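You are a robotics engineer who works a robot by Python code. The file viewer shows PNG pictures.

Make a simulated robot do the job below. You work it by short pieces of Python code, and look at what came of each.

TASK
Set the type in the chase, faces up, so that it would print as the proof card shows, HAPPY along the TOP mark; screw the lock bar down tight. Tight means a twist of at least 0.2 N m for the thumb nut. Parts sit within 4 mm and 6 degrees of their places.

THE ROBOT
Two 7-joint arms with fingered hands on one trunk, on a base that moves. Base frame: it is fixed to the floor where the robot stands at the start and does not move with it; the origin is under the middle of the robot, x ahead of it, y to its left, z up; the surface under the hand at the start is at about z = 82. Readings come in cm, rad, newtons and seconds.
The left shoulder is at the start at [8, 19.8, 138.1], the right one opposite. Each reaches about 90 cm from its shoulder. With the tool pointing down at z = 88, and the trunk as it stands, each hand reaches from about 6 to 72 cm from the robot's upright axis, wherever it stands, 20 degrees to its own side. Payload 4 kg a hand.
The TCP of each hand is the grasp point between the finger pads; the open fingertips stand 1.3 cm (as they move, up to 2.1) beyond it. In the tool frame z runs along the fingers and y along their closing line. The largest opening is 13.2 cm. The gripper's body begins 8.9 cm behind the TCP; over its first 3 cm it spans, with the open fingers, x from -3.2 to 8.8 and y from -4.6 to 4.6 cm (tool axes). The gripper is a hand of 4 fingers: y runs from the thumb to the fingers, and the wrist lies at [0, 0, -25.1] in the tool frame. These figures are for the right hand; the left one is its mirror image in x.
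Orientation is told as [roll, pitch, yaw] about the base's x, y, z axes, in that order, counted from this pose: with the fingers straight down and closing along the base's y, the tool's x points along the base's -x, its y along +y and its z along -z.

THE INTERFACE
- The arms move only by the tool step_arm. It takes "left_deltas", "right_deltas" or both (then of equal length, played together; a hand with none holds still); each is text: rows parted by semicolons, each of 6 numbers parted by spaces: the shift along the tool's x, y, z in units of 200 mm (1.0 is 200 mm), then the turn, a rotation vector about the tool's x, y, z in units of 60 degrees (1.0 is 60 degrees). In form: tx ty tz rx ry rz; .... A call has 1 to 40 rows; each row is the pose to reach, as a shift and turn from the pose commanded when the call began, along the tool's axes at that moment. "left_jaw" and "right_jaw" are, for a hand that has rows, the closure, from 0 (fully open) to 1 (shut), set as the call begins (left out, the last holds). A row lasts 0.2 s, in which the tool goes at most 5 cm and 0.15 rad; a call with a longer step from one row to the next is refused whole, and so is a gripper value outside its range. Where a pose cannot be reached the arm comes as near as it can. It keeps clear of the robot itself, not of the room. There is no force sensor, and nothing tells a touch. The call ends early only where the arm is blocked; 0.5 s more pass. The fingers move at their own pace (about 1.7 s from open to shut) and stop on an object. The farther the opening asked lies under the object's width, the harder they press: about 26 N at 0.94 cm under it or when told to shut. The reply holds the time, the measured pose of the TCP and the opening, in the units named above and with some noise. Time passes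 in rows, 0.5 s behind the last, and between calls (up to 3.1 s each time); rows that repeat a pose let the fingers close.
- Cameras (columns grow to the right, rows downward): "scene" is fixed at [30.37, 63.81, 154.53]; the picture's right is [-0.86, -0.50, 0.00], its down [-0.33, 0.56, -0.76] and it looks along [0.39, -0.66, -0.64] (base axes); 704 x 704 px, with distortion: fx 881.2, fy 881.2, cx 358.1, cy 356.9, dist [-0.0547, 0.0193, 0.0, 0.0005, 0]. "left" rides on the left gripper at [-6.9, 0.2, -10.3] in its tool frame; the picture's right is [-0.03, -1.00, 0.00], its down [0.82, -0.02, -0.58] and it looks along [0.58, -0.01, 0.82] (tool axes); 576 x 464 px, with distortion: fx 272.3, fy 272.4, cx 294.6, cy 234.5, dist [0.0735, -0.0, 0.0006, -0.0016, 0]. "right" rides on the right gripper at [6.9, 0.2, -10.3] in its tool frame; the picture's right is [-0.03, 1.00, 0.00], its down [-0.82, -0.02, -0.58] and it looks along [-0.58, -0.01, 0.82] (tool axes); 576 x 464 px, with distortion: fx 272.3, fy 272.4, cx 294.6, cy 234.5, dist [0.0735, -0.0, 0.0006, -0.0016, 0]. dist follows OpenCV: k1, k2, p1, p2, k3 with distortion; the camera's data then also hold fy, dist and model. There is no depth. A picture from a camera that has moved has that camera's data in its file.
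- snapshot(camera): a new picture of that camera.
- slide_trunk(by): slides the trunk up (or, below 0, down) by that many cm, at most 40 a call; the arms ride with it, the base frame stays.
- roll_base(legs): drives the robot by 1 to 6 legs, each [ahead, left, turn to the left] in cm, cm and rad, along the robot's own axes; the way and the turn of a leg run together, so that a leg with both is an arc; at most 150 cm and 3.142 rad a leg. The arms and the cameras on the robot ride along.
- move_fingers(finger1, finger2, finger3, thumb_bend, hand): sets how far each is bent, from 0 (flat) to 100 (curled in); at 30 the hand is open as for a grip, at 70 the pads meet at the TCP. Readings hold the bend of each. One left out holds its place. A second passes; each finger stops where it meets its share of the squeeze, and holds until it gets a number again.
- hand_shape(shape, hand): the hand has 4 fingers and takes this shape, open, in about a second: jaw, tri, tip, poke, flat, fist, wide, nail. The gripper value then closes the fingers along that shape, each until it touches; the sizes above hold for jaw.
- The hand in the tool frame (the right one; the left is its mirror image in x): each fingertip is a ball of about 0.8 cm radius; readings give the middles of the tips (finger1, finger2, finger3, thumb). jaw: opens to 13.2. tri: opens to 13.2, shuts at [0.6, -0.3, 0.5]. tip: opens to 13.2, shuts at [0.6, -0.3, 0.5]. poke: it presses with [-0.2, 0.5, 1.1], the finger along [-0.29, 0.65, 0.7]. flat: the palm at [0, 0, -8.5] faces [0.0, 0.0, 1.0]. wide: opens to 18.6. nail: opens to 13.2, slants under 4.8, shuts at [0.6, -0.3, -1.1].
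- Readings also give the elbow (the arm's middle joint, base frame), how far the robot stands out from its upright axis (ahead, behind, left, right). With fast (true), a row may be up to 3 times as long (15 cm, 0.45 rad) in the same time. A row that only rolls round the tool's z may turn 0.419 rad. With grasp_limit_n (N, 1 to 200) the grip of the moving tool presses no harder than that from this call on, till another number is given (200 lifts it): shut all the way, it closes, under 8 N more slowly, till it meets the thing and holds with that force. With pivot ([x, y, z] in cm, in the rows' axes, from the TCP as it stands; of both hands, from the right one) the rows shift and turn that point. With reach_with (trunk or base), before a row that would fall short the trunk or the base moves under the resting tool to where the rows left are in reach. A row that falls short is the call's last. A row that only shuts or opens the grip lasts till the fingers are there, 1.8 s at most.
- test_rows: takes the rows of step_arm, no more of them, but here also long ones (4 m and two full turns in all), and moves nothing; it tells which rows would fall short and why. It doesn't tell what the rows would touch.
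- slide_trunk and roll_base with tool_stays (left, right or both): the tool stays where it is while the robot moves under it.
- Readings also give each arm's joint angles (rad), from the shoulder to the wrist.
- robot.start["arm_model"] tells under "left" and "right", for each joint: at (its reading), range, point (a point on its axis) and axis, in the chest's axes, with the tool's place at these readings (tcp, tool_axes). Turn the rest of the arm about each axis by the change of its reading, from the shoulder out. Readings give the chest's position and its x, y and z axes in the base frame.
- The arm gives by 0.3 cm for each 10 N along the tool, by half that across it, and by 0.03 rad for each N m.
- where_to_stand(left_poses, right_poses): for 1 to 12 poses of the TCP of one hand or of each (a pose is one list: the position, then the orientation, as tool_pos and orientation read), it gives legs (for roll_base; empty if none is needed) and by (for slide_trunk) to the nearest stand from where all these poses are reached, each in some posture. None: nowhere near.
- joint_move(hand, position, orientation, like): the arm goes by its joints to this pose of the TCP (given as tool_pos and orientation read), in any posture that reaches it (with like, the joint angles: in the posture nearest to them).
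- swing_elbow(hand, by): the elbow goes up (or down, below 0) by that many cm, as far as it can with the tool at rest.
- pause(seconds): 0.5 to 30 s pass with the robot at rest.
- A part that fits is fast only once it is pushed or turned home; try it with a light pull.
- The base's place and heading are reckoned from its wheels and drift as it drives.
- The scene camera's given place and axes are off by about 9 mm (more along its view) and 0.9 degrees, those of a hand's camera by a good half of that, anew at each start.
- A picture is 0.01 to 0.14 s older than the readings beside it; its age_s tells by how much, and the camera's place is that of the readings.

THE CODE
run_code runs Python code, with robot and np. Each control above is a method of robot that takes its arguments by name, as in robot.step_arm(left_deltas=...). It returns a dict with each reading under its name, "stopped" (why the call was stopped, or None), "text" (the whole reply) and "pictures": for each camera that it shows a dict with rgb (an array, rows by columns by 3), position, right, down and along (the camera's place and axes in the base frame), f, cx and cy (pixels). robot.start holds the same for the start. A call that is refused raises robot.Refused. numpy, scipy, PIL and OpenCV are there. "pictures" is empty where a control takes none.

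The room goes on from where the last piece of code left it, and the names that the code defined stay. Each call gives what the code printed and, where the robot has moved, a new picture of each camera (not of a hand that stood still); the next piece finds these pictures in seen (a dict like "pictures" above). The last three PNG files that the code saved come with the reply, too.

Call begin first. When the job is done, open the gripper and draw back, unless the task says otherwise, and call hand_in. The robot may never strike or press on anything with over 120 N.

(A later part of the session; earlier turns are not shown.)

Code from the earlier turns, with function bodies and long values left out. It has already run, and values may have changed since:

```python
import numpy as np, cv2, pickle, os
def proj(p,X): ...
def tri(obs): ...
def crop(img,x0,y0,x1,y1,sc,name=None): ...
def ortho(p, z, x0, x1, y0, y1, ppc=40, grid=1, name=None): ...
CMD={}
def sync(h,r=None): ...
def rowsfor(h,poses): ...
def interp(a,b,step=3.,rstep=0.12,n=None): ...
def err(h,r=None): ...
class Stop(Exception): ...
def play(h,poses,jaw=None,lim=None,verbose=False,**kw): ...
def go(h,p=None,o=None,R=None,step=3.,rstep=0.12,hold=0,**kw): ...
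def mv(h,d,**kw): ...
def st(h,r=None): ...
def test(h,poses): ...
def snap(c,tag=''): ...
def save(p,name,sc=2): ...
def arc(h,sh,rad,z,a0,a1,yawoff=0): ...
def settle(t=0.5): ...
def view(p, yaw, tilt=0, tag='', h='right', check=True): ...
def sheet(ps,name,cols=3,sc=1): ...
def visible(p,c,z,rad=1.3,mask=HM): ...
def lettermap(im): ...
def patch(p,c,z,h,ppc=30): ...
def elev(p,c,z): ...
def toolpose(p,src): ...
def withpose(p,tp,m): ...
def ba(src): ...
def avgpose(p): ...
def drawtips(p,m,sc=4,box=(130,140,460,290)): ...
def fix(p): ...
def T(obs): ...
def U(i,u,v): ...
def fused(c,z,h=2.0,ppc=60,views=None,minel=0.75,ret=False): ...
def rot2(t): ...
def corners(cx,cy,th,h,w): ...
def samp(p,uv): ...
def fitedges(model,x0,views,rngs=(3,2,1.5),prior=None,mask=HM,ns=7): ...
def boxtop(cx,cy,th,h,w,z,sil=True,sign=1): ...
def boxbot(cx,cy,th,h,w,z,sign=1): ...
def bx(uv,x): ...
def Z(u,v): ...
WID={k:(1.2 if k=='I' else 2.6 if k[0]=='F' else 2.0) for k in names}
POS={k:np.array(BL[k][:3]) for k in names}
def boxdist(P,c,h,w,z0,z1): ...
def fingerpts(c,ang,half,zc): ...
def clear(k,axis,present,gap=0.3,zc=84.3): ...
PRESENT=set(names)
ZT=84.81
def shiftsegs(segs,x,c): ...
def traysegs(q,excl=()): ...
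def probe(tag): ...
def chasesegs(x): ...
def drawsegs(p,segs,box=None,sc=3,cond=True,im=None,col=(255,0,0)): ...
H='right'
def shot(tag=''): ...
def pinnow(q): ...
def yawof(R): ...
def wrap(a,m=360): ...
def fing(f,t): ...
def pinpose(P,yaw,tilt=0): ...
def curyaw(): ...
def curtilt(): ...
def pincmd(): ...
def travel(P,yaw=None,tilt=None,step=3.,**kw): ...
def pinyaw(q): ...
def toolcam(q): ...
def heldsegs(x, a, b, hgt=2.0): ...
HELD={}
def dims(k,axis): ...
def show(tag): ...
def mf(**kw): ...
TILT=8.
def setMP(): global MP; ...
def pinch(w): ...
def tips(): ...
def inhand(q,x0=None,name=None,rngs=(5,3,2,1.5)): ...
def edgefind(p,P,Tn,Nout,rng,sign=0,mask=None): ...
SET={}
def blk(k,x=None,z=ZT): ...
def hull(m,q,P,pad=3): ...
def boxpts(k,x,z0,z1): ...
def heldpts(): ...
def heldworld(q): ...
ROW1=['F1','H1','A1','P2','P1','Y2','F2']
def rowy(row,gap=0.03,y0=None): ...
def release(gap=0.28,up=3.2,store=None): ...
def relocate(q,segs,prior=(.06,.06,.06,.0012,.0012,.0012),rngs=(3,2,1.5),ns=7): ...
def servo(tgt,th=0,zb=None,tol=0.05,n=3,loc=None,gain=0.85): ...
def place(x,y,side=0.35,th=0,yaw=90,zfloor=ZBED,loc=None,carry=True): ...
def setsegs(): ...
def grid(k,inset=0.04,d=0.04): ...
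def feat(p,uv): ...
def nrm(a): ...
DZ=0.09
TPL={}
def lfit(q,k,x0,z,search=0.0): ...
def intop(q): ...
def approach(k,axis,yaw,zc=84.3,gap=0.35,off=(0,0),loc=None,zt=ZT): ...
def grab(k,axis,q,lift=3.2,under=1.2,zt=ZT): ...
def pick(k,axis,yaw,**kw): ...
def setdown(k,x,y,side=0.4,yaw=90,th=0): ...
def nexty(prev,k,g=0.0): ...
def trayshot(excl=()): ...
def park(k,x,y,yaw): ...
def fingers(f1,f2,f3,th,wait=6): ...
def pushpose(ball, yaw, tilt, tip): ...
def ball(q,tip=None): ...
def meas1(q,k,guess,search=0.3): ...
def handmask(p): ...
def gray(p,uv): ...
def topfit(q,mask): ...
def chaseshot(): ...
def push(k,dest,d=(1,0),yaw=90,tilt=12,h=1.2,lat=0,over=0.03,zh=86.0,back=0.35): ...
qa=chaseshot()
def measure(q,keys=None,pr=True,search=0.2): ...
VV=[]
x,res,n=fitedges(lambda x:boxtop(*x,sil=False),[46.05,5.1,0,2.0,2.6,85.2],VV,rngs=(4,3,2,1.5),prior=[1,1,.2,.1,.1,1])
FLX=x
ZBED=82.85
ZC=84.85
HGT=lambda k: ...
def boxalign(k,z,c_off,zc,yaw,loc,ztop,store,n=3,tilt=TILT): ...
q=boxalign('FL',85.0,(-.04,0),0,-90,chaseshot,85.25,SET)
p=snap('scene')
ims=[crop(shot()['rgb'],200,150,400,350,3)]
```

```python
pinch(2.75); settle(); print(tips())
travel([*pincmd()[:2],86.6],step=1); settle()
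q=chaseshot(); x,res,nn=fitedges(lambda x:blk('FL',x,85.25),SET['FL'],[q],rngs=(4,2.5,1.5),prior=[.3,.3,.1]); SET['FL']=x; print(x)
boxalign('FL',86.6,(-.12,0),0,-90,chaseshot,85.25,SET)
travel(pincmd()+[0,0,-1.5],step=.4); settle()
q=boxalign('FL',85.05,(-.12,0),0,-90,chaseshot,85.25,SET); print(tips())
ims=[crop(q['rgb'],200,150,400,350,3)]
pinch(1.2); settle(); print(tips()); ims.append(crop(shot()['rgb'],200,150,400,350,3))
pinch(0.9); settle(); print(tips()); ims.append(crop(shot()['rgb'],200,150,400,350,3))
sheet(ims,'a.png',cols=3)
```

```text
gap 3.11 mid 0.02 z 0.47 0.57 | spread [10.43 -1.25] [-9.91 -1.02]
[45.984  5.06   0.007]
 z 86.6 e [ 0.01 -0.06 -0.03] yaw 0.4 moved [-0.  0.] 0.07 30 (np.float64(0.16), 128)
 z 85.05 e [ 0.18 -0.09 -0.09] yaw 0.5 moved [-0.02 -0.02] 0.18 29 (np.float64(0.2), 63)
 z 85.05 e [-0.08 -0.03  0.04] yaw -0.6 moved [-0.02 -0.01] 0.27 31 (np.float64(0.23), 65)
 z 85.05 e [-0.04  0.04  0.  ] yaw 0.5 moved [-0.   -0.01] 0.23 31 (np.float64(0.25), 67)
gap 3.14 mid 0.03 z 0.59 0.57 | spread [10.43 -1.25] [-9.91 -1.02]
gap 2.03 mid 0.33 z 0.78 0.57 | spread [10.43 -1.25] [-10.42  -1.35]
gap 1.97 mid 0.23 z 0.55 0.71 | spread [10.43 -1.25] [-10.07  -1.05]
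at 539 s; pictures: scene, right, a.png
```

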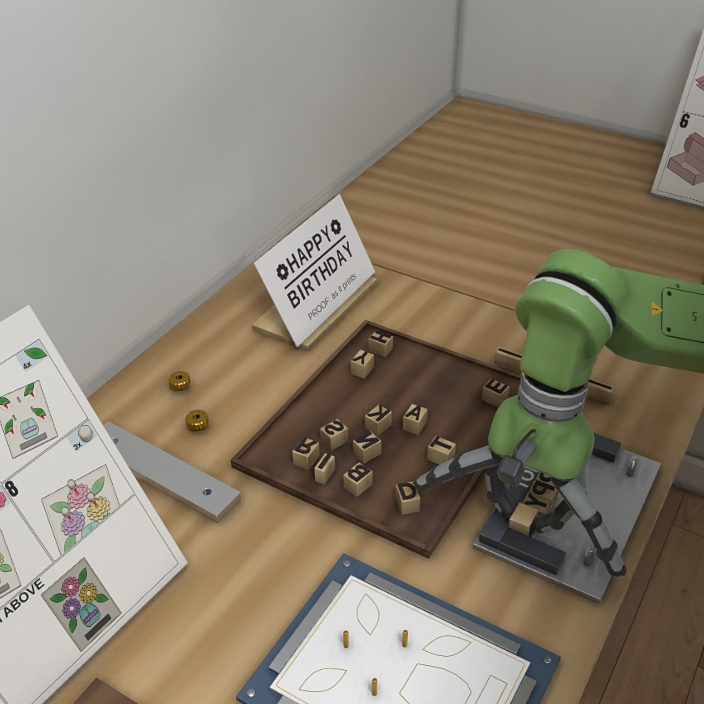

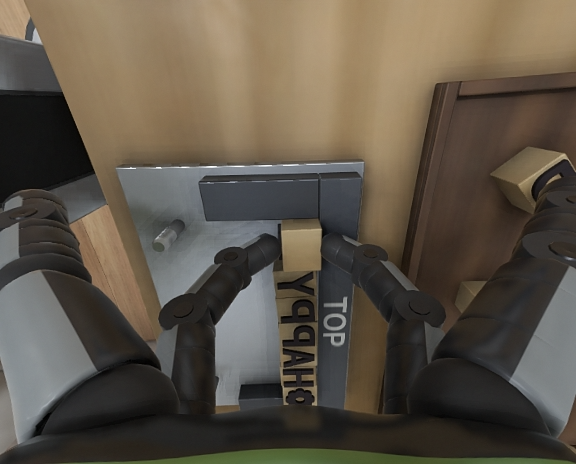

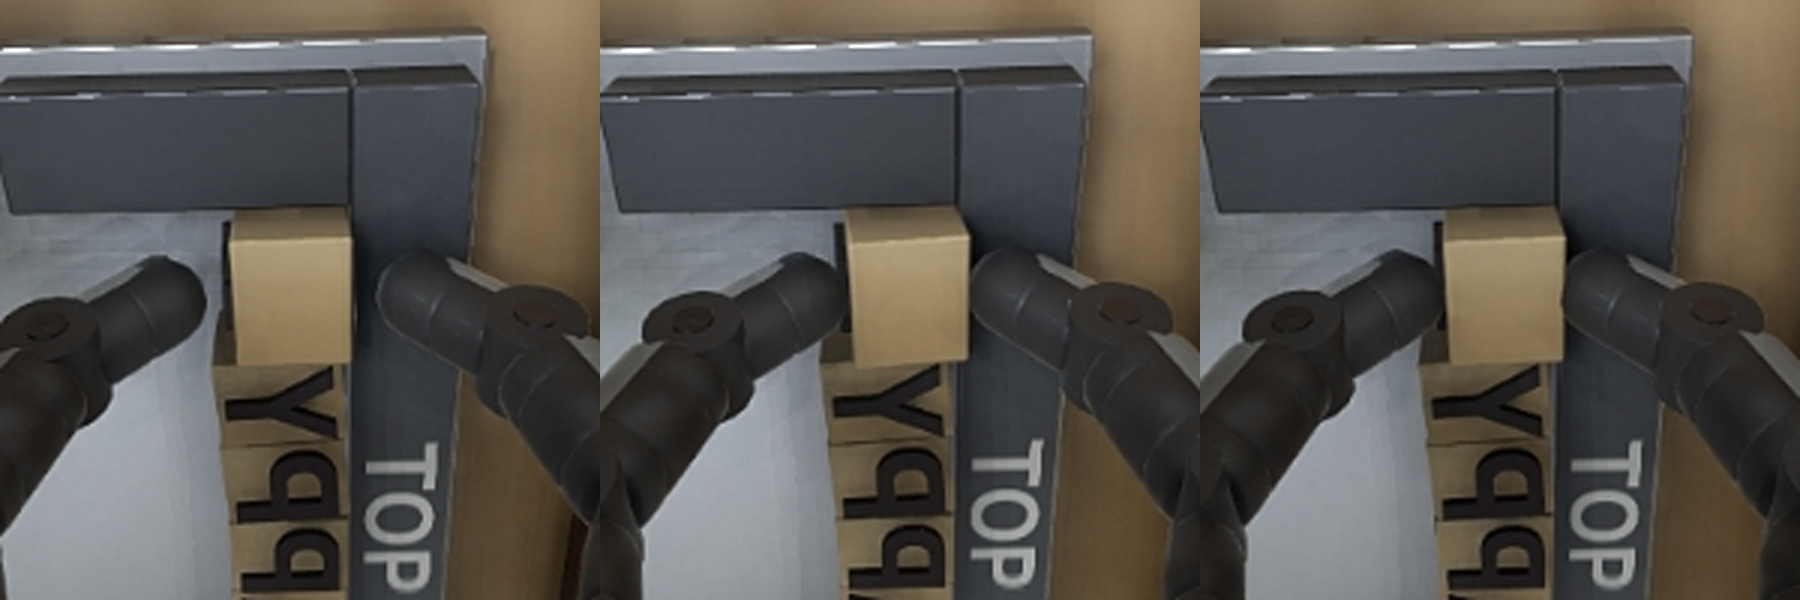

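```python
ims=[]
for dz in (.3,.4,.6):
    travel(pincmd()+[-.03,0,dz],step=.1); settle(); print(tips()); ims.append(crop(shot()['rgb'],200,150,400,350,3))
sheet(ims,'a.png',cols=3)
```

```text
gap 2.13 mid 0.30 z 0.67 0.69 | spread [10.43 -1.25] [-10.07  -1.05]
gap 2.00 mid 0.40 z 0.70 0.67 | spread [10.43 -1.25] [-10.07  -1.05]
gap 2.00 mid 0.40 z 0.70 0.67 | spread [10.43 -1.25] [-10.07  -1.05]
at 545 s; pictures: scene, right, a.png
```

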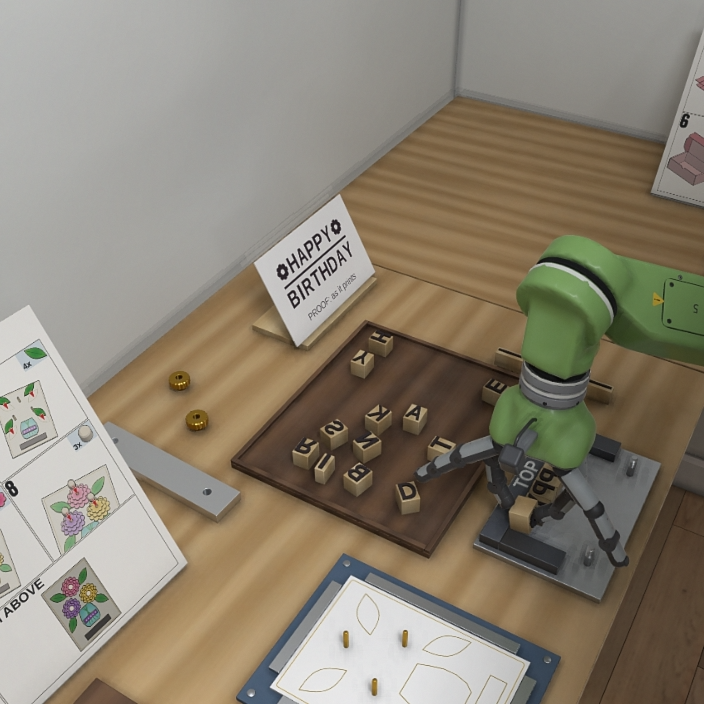

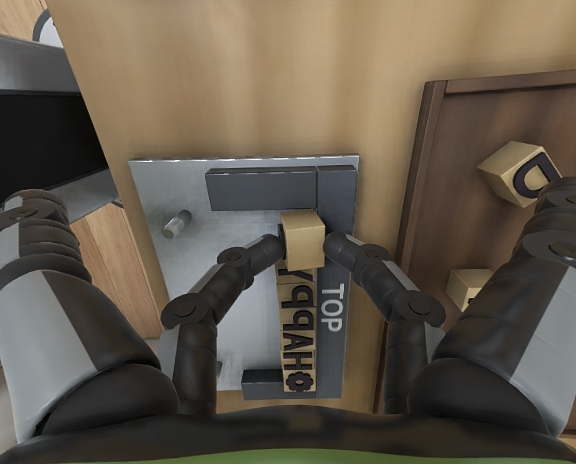

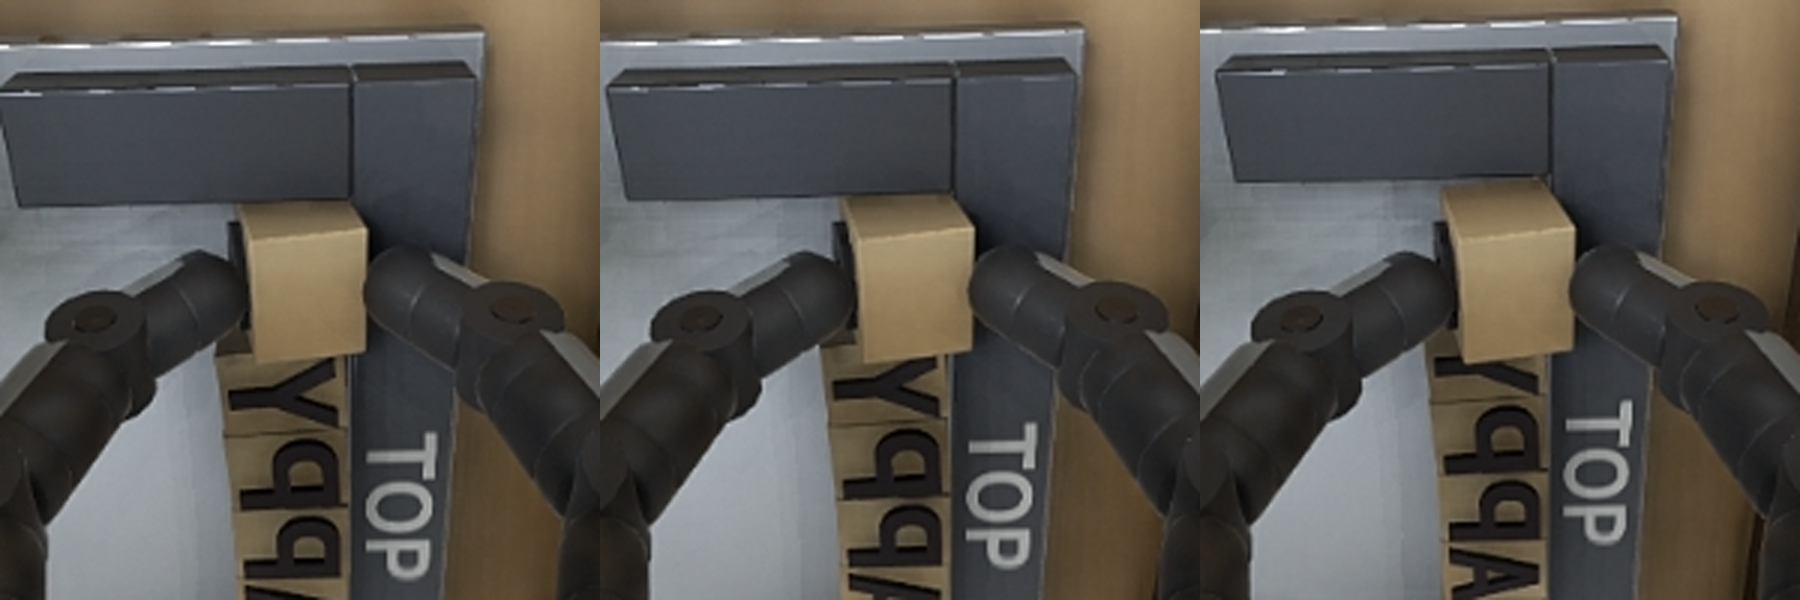

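```python
SET.pop('FL')
travel(pincmd()+[0,0,.4],step=.15); travel(pincmd()+[-4.3,-.3,0],step=.35); travel([41.3,-0.5,pincmd()[2]],step=.5); settle()
ims=[crop(shot()['rgb'],200,150,400,350,3)]; print(tips(),pincmd())
travel(pincmd()+[0,0,-1.55],step=.2); settle(); ims.append(crop(shot()['rgb'],200,150,400,350,3))
pinch(3.1); settle(); ims.append(crop(shot()['rgb'],200,150,400,350,3)); print(tips())
sheet(ims,'a.png',cols=3)
```

```text
gap 2.00 mid 0.40 z 0.70 0.67 | spread [10.43 -1.25] [-10.07  -1.05] [41.3   -0.5   86.763]
gap 3.08 mid 0.06 z 0.57 0.49 | spread [10.43 -1.25] [-10.01  -1.2 ]
at 556 s; pictures: scene, right, a.png
```

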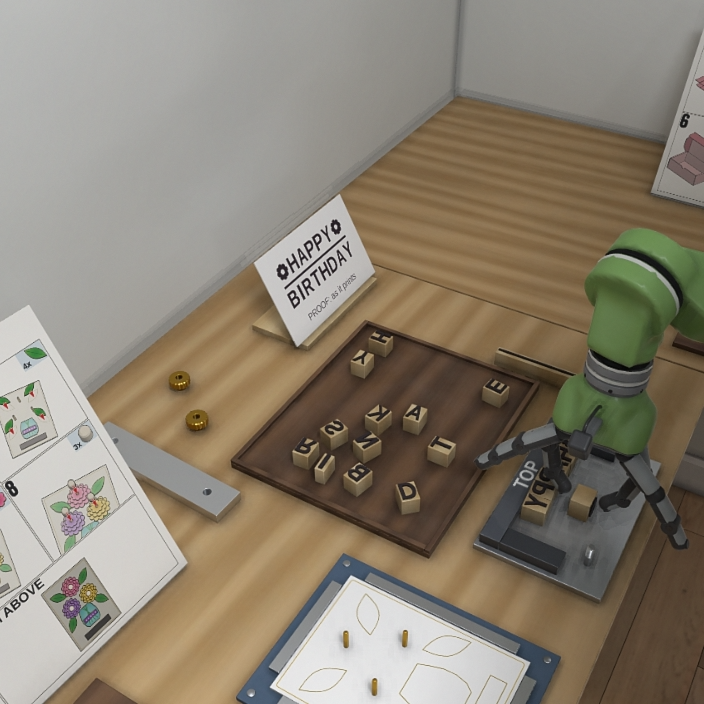

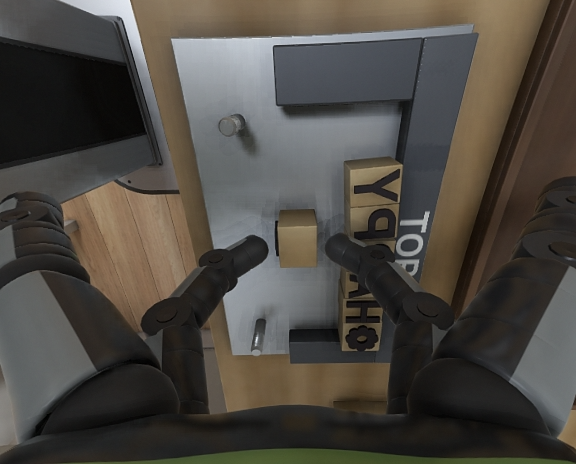

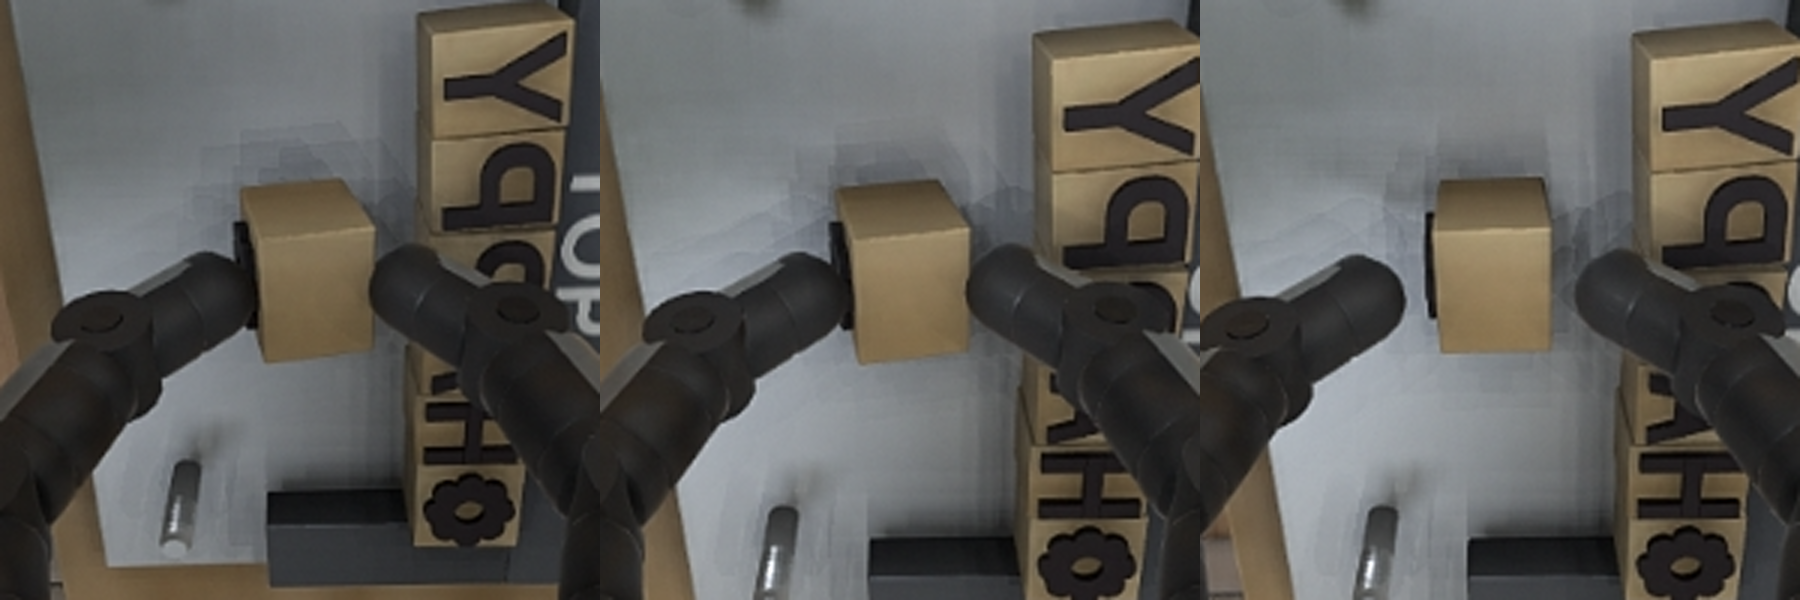

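```python
travel(pincmd()+[0,0,3.3],step=.8); settle(); SET['FL']=np.array([41.4,-0.45,0.])
q=chaseshot(); x,res,nn=fitedges(lambda x:blk('FL',x,85.25),SET['FL'],[q],rngs=(6,4,2.5,1.5),prior=[.5,.5,.2]); SET['FL']=x; print(x,res,nn); measure(q)
yw=np.degrees(x[2])
pinch(3.4); travel([*x[:2],88.5],yw,-10); 
print(test(H,[pinpose([55,-5,88.5],90,0),pinpose([66,-10.5,88.5],180,0),pinpose([66,-10.5,86],180,30),pinpose([66,-10.5,86],180,60),pinpose([66,-10.5,84.1],180,60)])['text'][:400])
travel([*x[:2],86.6],step=1); settle()
boxalign('FL',86.6,(0,0),0,0,chaseshot,85.25,SET)
travel(pincmd()+[0,0,-2.55],step=.5); settle()
q=boxalign('FL',84.05,(0,0),0,0,chaseshot,85.25,SET); ims=[drawsegs(q,blk('FL',SET['FL'],85.25),(200,150,400,350),3)]
pinch(1.4); settle(); print(tips()); ims.append(crop(shot()['rgb'],200,150,400,350,3))
travel(pincmd()+[0,0,4.4],step=.6); settle(); print(tips()); ims.append(crop(shot()['rgb'],200,150,400,350,3)); sheet(ims,'a.png',cols=3)
```

```text
[41.672 -0.57   0.017] 0.15801006489052408 31
   F1 [45.78 -7.73] 0.0 d [0.01 0.01] ncc 0.96
   P2 [45.85 -1.47] 0.9 d [ 0.07 -0.01] ncc 0.99
   P1 [45.79  0.6 ] 4.8 d [ 0.05 -0.03] ncc 0.99
   Y2 [45.65  2.57] 3.7 d [-0.04 -0.08] ncc 0.96
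every row is in reach
right fingertips at the last pose, as now bent (base frame): [[66.5, -20.9, 88.4], [66.4, -13.1, 84.4], [66.4, -7.9, 84.4], [66.6, -0.3, 88.4]]
 z 86.6 e [-0.21  0.09 -0.39] yaw -0.7 moved [-0.04  0.03] 0.21 31 (np.float64(0.18), 106)
 z 86.6 e [-0.04  0.02 -0.08] yaw -0.2 moved [-0.07  0.03] 0.19 31 (np.float64(0.12), 98)
 z 86.6 e [-0.02  0.02 -0.08] yaw 0.3 moved [-0.06  0.03] 0.19 31 (np.float64(0.14), 100)
 z 84.05 e [-0.09  0.04  0.05] yaw -1.3 moved [-0.09  0.01] 0.14 31 (np.float64(0.16), 74)
 z 84.05 e [-0.08  0.03  0.05] yaw -0.5 moved [-0.11  0.01] 0.25 31 (np.float64(0.19), 74)
 z 84.05 e [ 0.02 -0.02 -0.02] yaw -0.7 moved [-0.11  0.02] 0.3 31 (np.float64(0.15), 83)
gap 2.16 mid 0.00 z 0.60 0.60 | spread [10.43 -1.25] [-10.33  -1.3 ]
gap 2.16 mid 0.00 z 0.60 0.60 | spread [10.43 -1.25] [-10.33  -1.3 ]
at 572 s; pictures: scene, right, a.png
```

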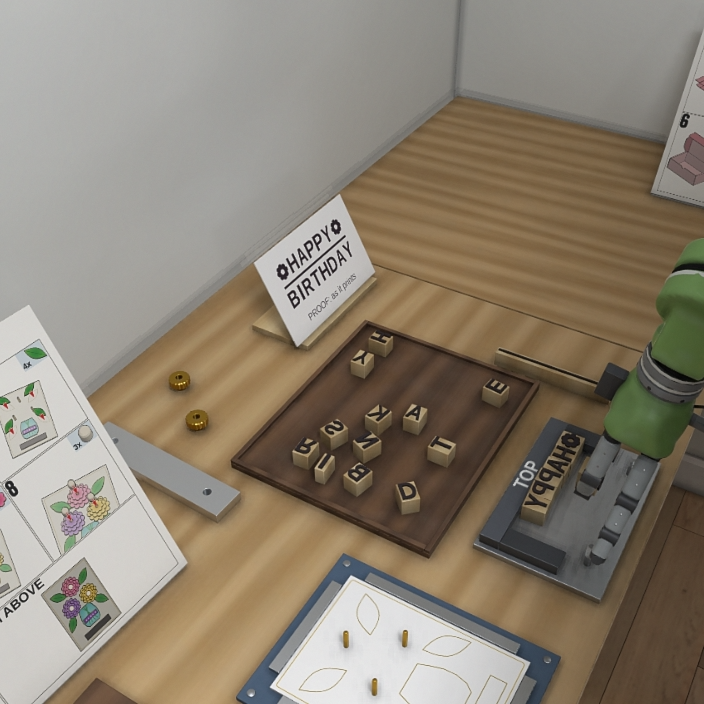

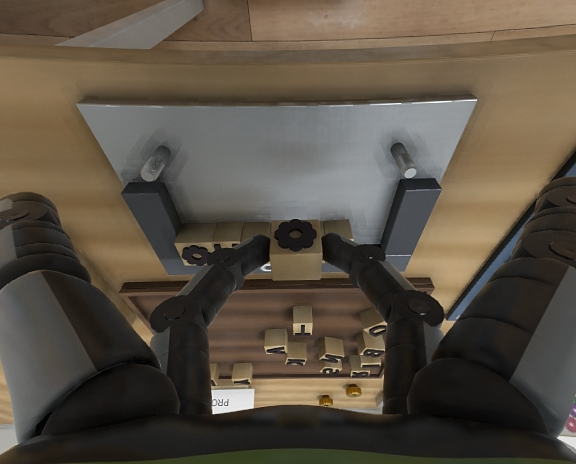

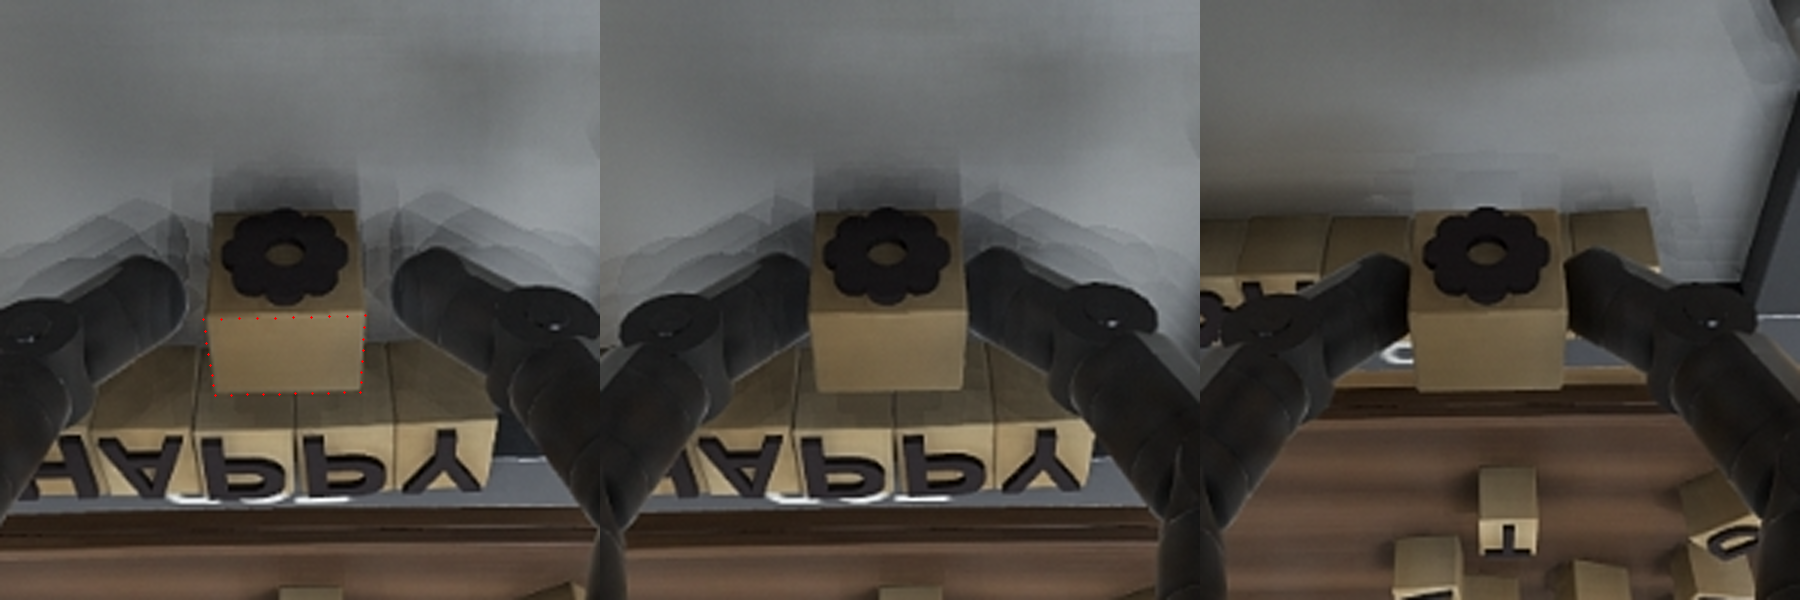

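```python
SET.pop('FL')
travel([55,-5,89.5],90,0); travel([66,-10.5,89],180,0); travel([66,-10.5,87],180,62); settle(); st(H)
travel([66,-10.5,85.2],step=.6); settle(); q=trayshot(); print(pinnow(q)-pincmd(),q['res']); st(H)
p=snap('scene'); crop(p['rgb'],330,250,700,520,3.5,'a.png')
```

```text
right t 581.3 pos [66.71, -10.58, 89.14] ori [0.001, 1.081, 3.14] w 19.17 err [ 0.31 -0.08  0.32] [-0.     0.001 -0.002] q [-0.138, -0.36, 0.175, 1.66, 2.705, 0.478, -1.337]
[0.185 0.132 0.267] (np.float64(0.19), 83)
right t 582.7 pos [66.63, -10.39, 87.35] ori [0.001, 1.081, 3.14] w 19.17 err [0.23 0.11 0.33] [-0.     0.001 -0.002] q [-0.145, -0.328, 0.141, 1.606, 2.662, 0.421, -1.257]
at 583 s; pictures: scene, right, a.png
```

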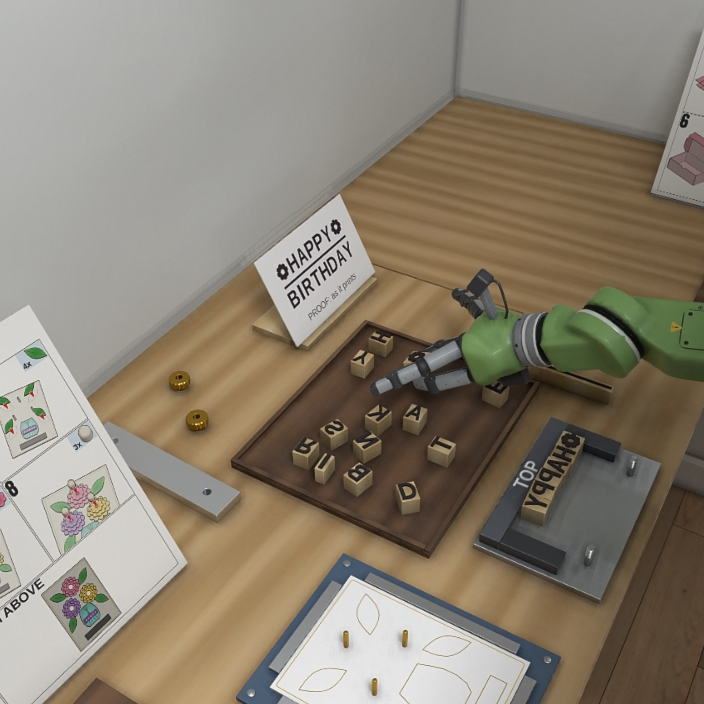

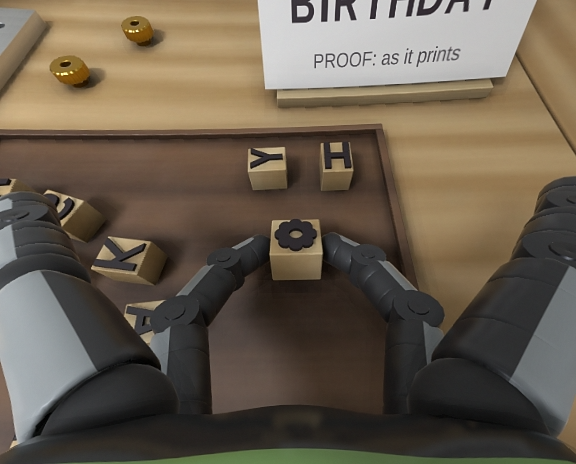

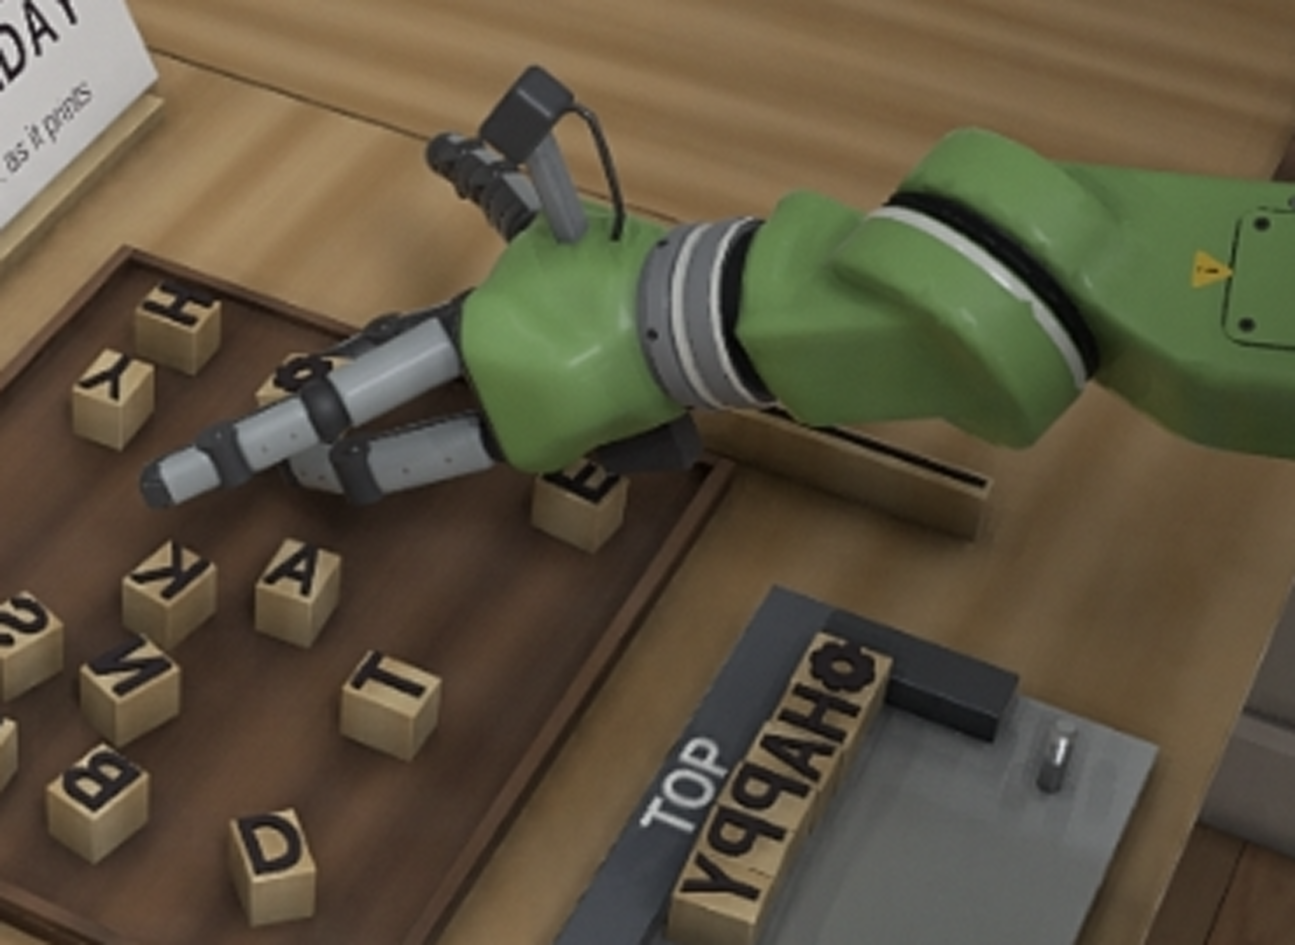

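```python
travel(pincmd()+[0,0,84.22-pinnow(q)[2]],step=.2); settle(); q=trayshot(); print(pinnow(q)); ims=[crop(q['rgb'],200,150,400,350,3)]
pinch(3.5); settle(); q=trayshot(); ims.append(crop(q['rgb'],200,150,400,350,3))
x,c=lfit(q,'F2',[*pinnow(q)[:2],0.],ZT,0.7); print(x,c)
travel(pincmd()+[-.5,0,4],step=.6); travel([66,-10.5,89],180,TILT); settle(); q=trayshot()
x,c=lfit(q,'F2',x,ZT,0.3); print(x,c); POS['F2']=x; PRESENT.add('F2'); ims.append(drawsegs(q,blk('F2'),(200,120,400,320),3))
x2,res,n=fitedges(lambda x:boxtop(*x,ZT,sil=False),[*x,2.52,2.6],[q]); print(x2)
sheet(ims,'a.png',cols=3)
```

```text
[ 66.297 -10.554  84.293]
[ 65.957 -10.557   0.013] 0.96604973
[ 65.95  -10.547   0.004] 0.97584826
[ 65.955 -10.552  -0.007   2.491   2.58 ]
at 591 s; pictures: scene, right, a.png
```

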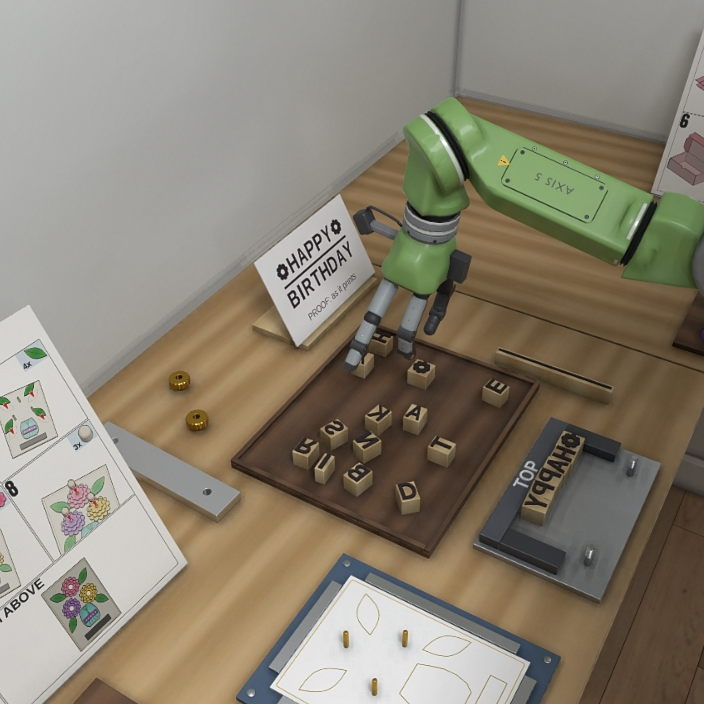

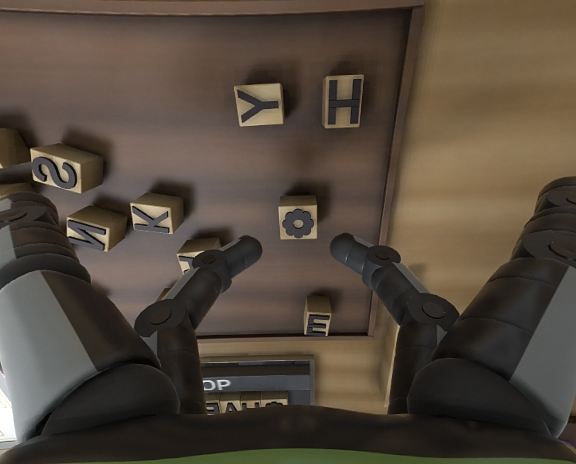

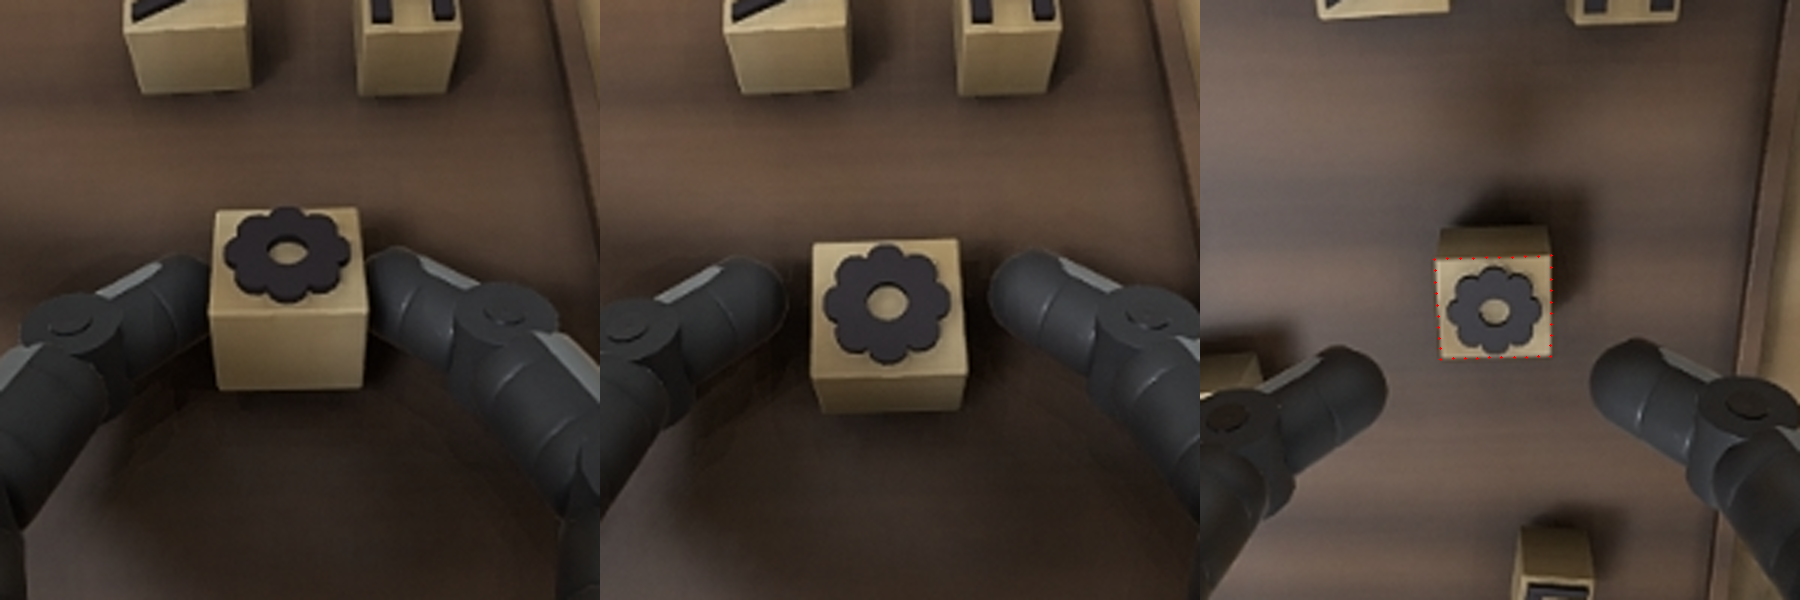

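```python
ims=pick('F2','h',np.degrees(POS['F2'][2])+90)
x,y=43.55,5.0; zoff=2.0-HELD['x'][2]
travel([*pincmd()[:2],88.5]); travel([x,y,88.5],90); travel([x,y,ZBED+2.4+zoff],step=1.5); settle()
q,e=servo([x,y],0,ZBED+2.4,tol=0.05,n=3); measure(q,['Y2','P1'])
travel(pincmd()+[0,0,-.9],step=.3); settle()
q,e=servo([x,y],0,ZBED+1.5,tol=0.05,n=3)
travel(pincmd()+[0,0,-1.3],step=.2); settle()
q,e=servo([x,y],0,ZBED+.2,tol=0.08,n=2)
travel(pincmd()+[0,0,e[2]-.25],step=.1); settle()
q=chaseshot(); print(intop(q),heldworld(q)[0]); HELD['q']=q; ims.append(cv2.resize(HELD['im'],None,fx=.8,fy=.8))
release(gap=0.25); q=chaseshot(); measure(q)
sheet(ims+[drawsegs(q,setsegs(),(170,110,420,330),2.4)],'a.png',cols=3)
```

```text
gap 3.27 mid 0.07 z 0.53 0.55 | spread [10.43 -1.25] [-9.83 -1.02]
 z 86.1 e [-0.28 -0.01 -0.43] yaw 0.3 blk moved [-0.01 -0.  ] 0.26 133 0.93
 z 86.1 e [-0.11  0.08  0.03] yaw 0.4 blk moved [-0. -0.] 0.25 130 0.95
 z 86.1 e [ 0.05 -0.02 -0.02] yaw -0.1 blk moved [ 0.01 -0.01] 0.21 128 0.96
 z 84.3 e [ 0.02 -0.03  0.05] yaw 0.0 blk moved [0.01 0.  ] 0.22 118 0.95
 closed gap 2.28 mid -0.01 z 0.59 0.61 | spread [10.43 -1.25] [-10.29  -1.37]
 in hand [-0.04  0.04  0.57] deg [0.3 0.5 0.8] 0.18 69
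 letter (array([0.03, 0.03, 0.28]), np.float32(0.95))
 lifted gap 2.28 mid -0.01 z 0.59 0.61 | spread [10.43 -1.25] [-10.29  -1.37] (array([0.03, 0.03, 0.43]), np.float32(0.95))
  servo e [-0.37  0.12 -0.41] yaw -0.6 vis-cmd [ 0.41 -0.18  0.41] 0.17 50 held [0.06 0.04 0.48] 0.96
  servo e [-0.05  0.07 -0.09] yaw 0.1 vis-cmd [ 0.4  -0.23  0.43] 0.18 54 held [0.06 0.04 0.4 ] 0.96
  servo e [-0.03 -0.03  0.03] yaw 0.2 vis-cmd [ 0.43 -0.19  0.39] 0.21 57 held [0.06 0.04 0.38] 0.96
   Y2 [45.65  2.59] 4.1 d [-0.    0.02] ncc 0.88
   P1 [45.78  0.62] 3.2 d [-0.    0.01] ncc 0.99
  servo e [ 0.08 -0.11 -0.05] yaw 0.5 vis-cmd [ 0.31 -0.08  0.47] 0.16 64 held [0.02 0.03 0.06] 0.94
  servo e [-0.01 -0.03  0.08] yaw 0.2 vis-cmd [ 0.33 -0.06  0.39] 0.19 66 held [0.02 0.04 0.05] 0.94
  servo e [-0.06 -0.09  0.13] yaw 0.0 vis-cmd [ 0.39 -0.    0.34] 0.2 71 held [0.02 0.03 0.  ] 0.94
  servo e [-0.02  0.02 -0.04] yaw 0.1 vis-cmd [ 0.4  -0.04  0.39] 0.19 68 held [ 0.02  0.03 -0.03] 0.94
(array([ 0.02,  0.03, -0.08]), np.float32(0.94)) [43.496  4.946 82.731]
 open gap 3.18 mid 0.03 z 0.61 0.68 | spread [10.43 -1.25] [-10.56  -1.43]
   H1 [45.69 -5.46] 0.5 d [-0.    0.01] ncc 0.99
   A1 [45.76 -3.46] 0.8 d [-0.01 -0.  ] ncc 0.98
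   P2 [45.85 -1.46] 0.6 d [0.   0.01] ncc 0.97
   P1 [45.78  0.61] 3.9 d [ 0. -0.] ncc 0.99
   Y2 [45.65  2.59] 3.8 d [-0. -0.] ncc 0.98
   F2 [43.48  4.84] -0.0 d [-0.02 -0.09] ncc 0.96
at 618 s; pictures: scene, right, a.png
```

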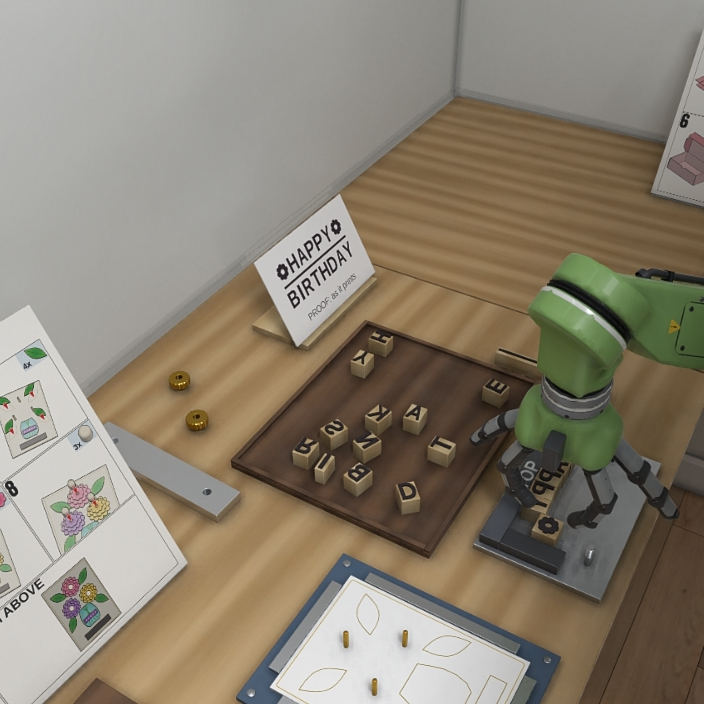

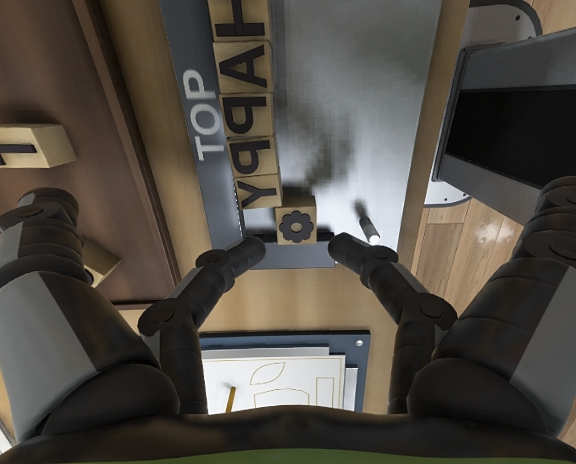

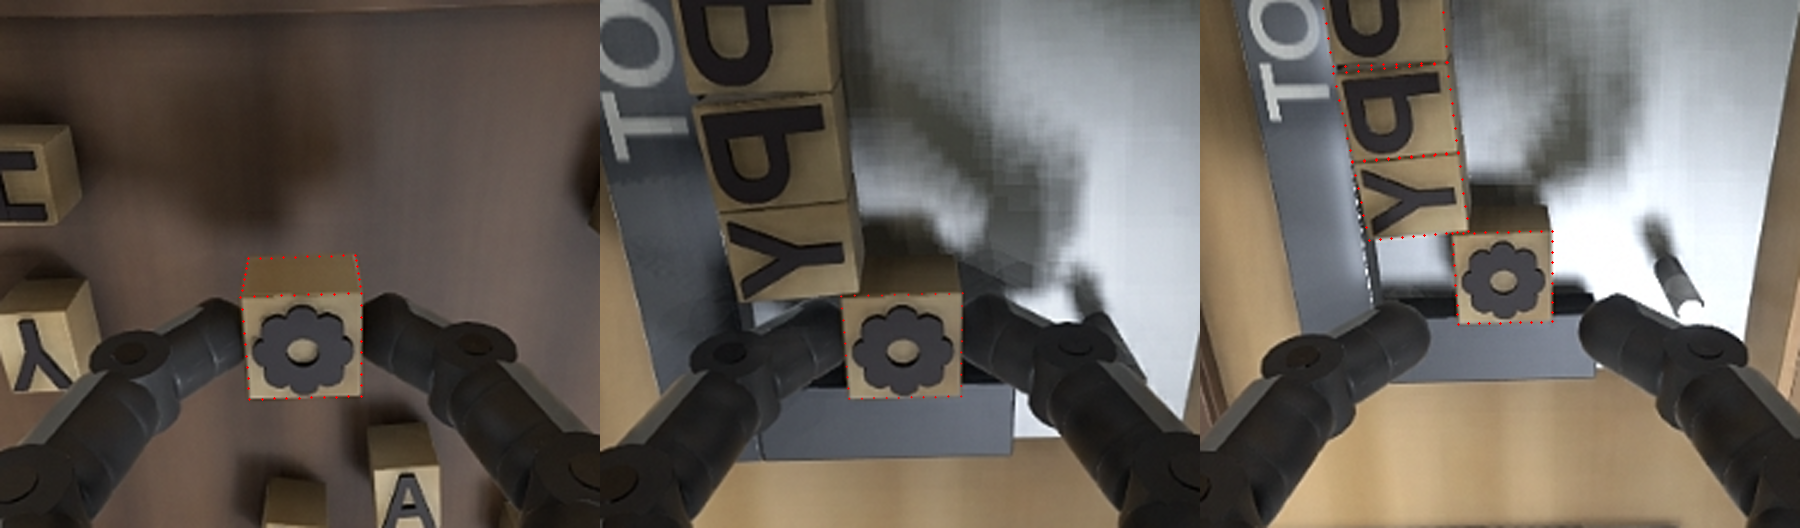

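```python
def resync(d): CMD[H]=(CMD[H][0]+np.array(d,float),CMD[H][1])
resync([0.33,-0.06,0.37])
def pusher():
    if pincmd()[2]<88.4: travel([*pincmd()[:2],88.5])
    mv(H,[0,0,0],lim=200); fingers(0,54,54,0,wait=1); T_=fingers(0,54,100,0); mv(H,[0,0,0],lim=10); print(T_[1],T_[2]); assert T_[2][2]<-4
def pincher(w=3.3):
    if pincmd()[2]<88.4: travel([*pincmd()[:2],88.5])
    mv(H,[0,0,0],lim=200); b=70-w*40/13.2; T_=fingers(0,54,54,0); mv(H,[0,0,0],lim=10); assert T_[2][2]>0.2
pusher(); X1=45.85
ims=[push('F2',X1,lat=0.05,tilt=7,h=1.05)]
ims+=[push('Y2',X1,lat=0.25,tilt=7,h=1.05),push('P1',X1,lat=0.25,tilt=7,h=1.05)]
sheet(ims,'a.png',cols=3)
```

```text
[-1.86  3.38  0.65] [-1.87  2.18 -4.44]
  push F2 [45.43  4.89] 0.8 ncc 0.92 rem 0.42 ball rem 0.38 lat -0.13 z 1.08
  push F2 [45.84  4.94] -1.0 ncc 0.92 rem 0.01 ball rem -0.05 lat -0.04 z 1.01
  push Y2 [45.69  2.63] 3.2 ncc 0.92 rem 0.16 ball rem 0.14 lat 0.37 z 1.05
  push Y2 [45.79  2.59] 1.4 ncc 0.93 rem 0.06 ball rem 0.01 lat 0.38 z 0.9
  push P1 [45.81  0.61] 3.3 ncc 0.95 rem 0.04 ball rem 0.13 lat 0.31 z 1.08
  push P1 [45.87  0.62] -0.3 ncc 0.95 rem -0.02 ball rem -0.09 lat 0.32 z 1.13
at 654 s; pictures: scene, right, a.png
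```

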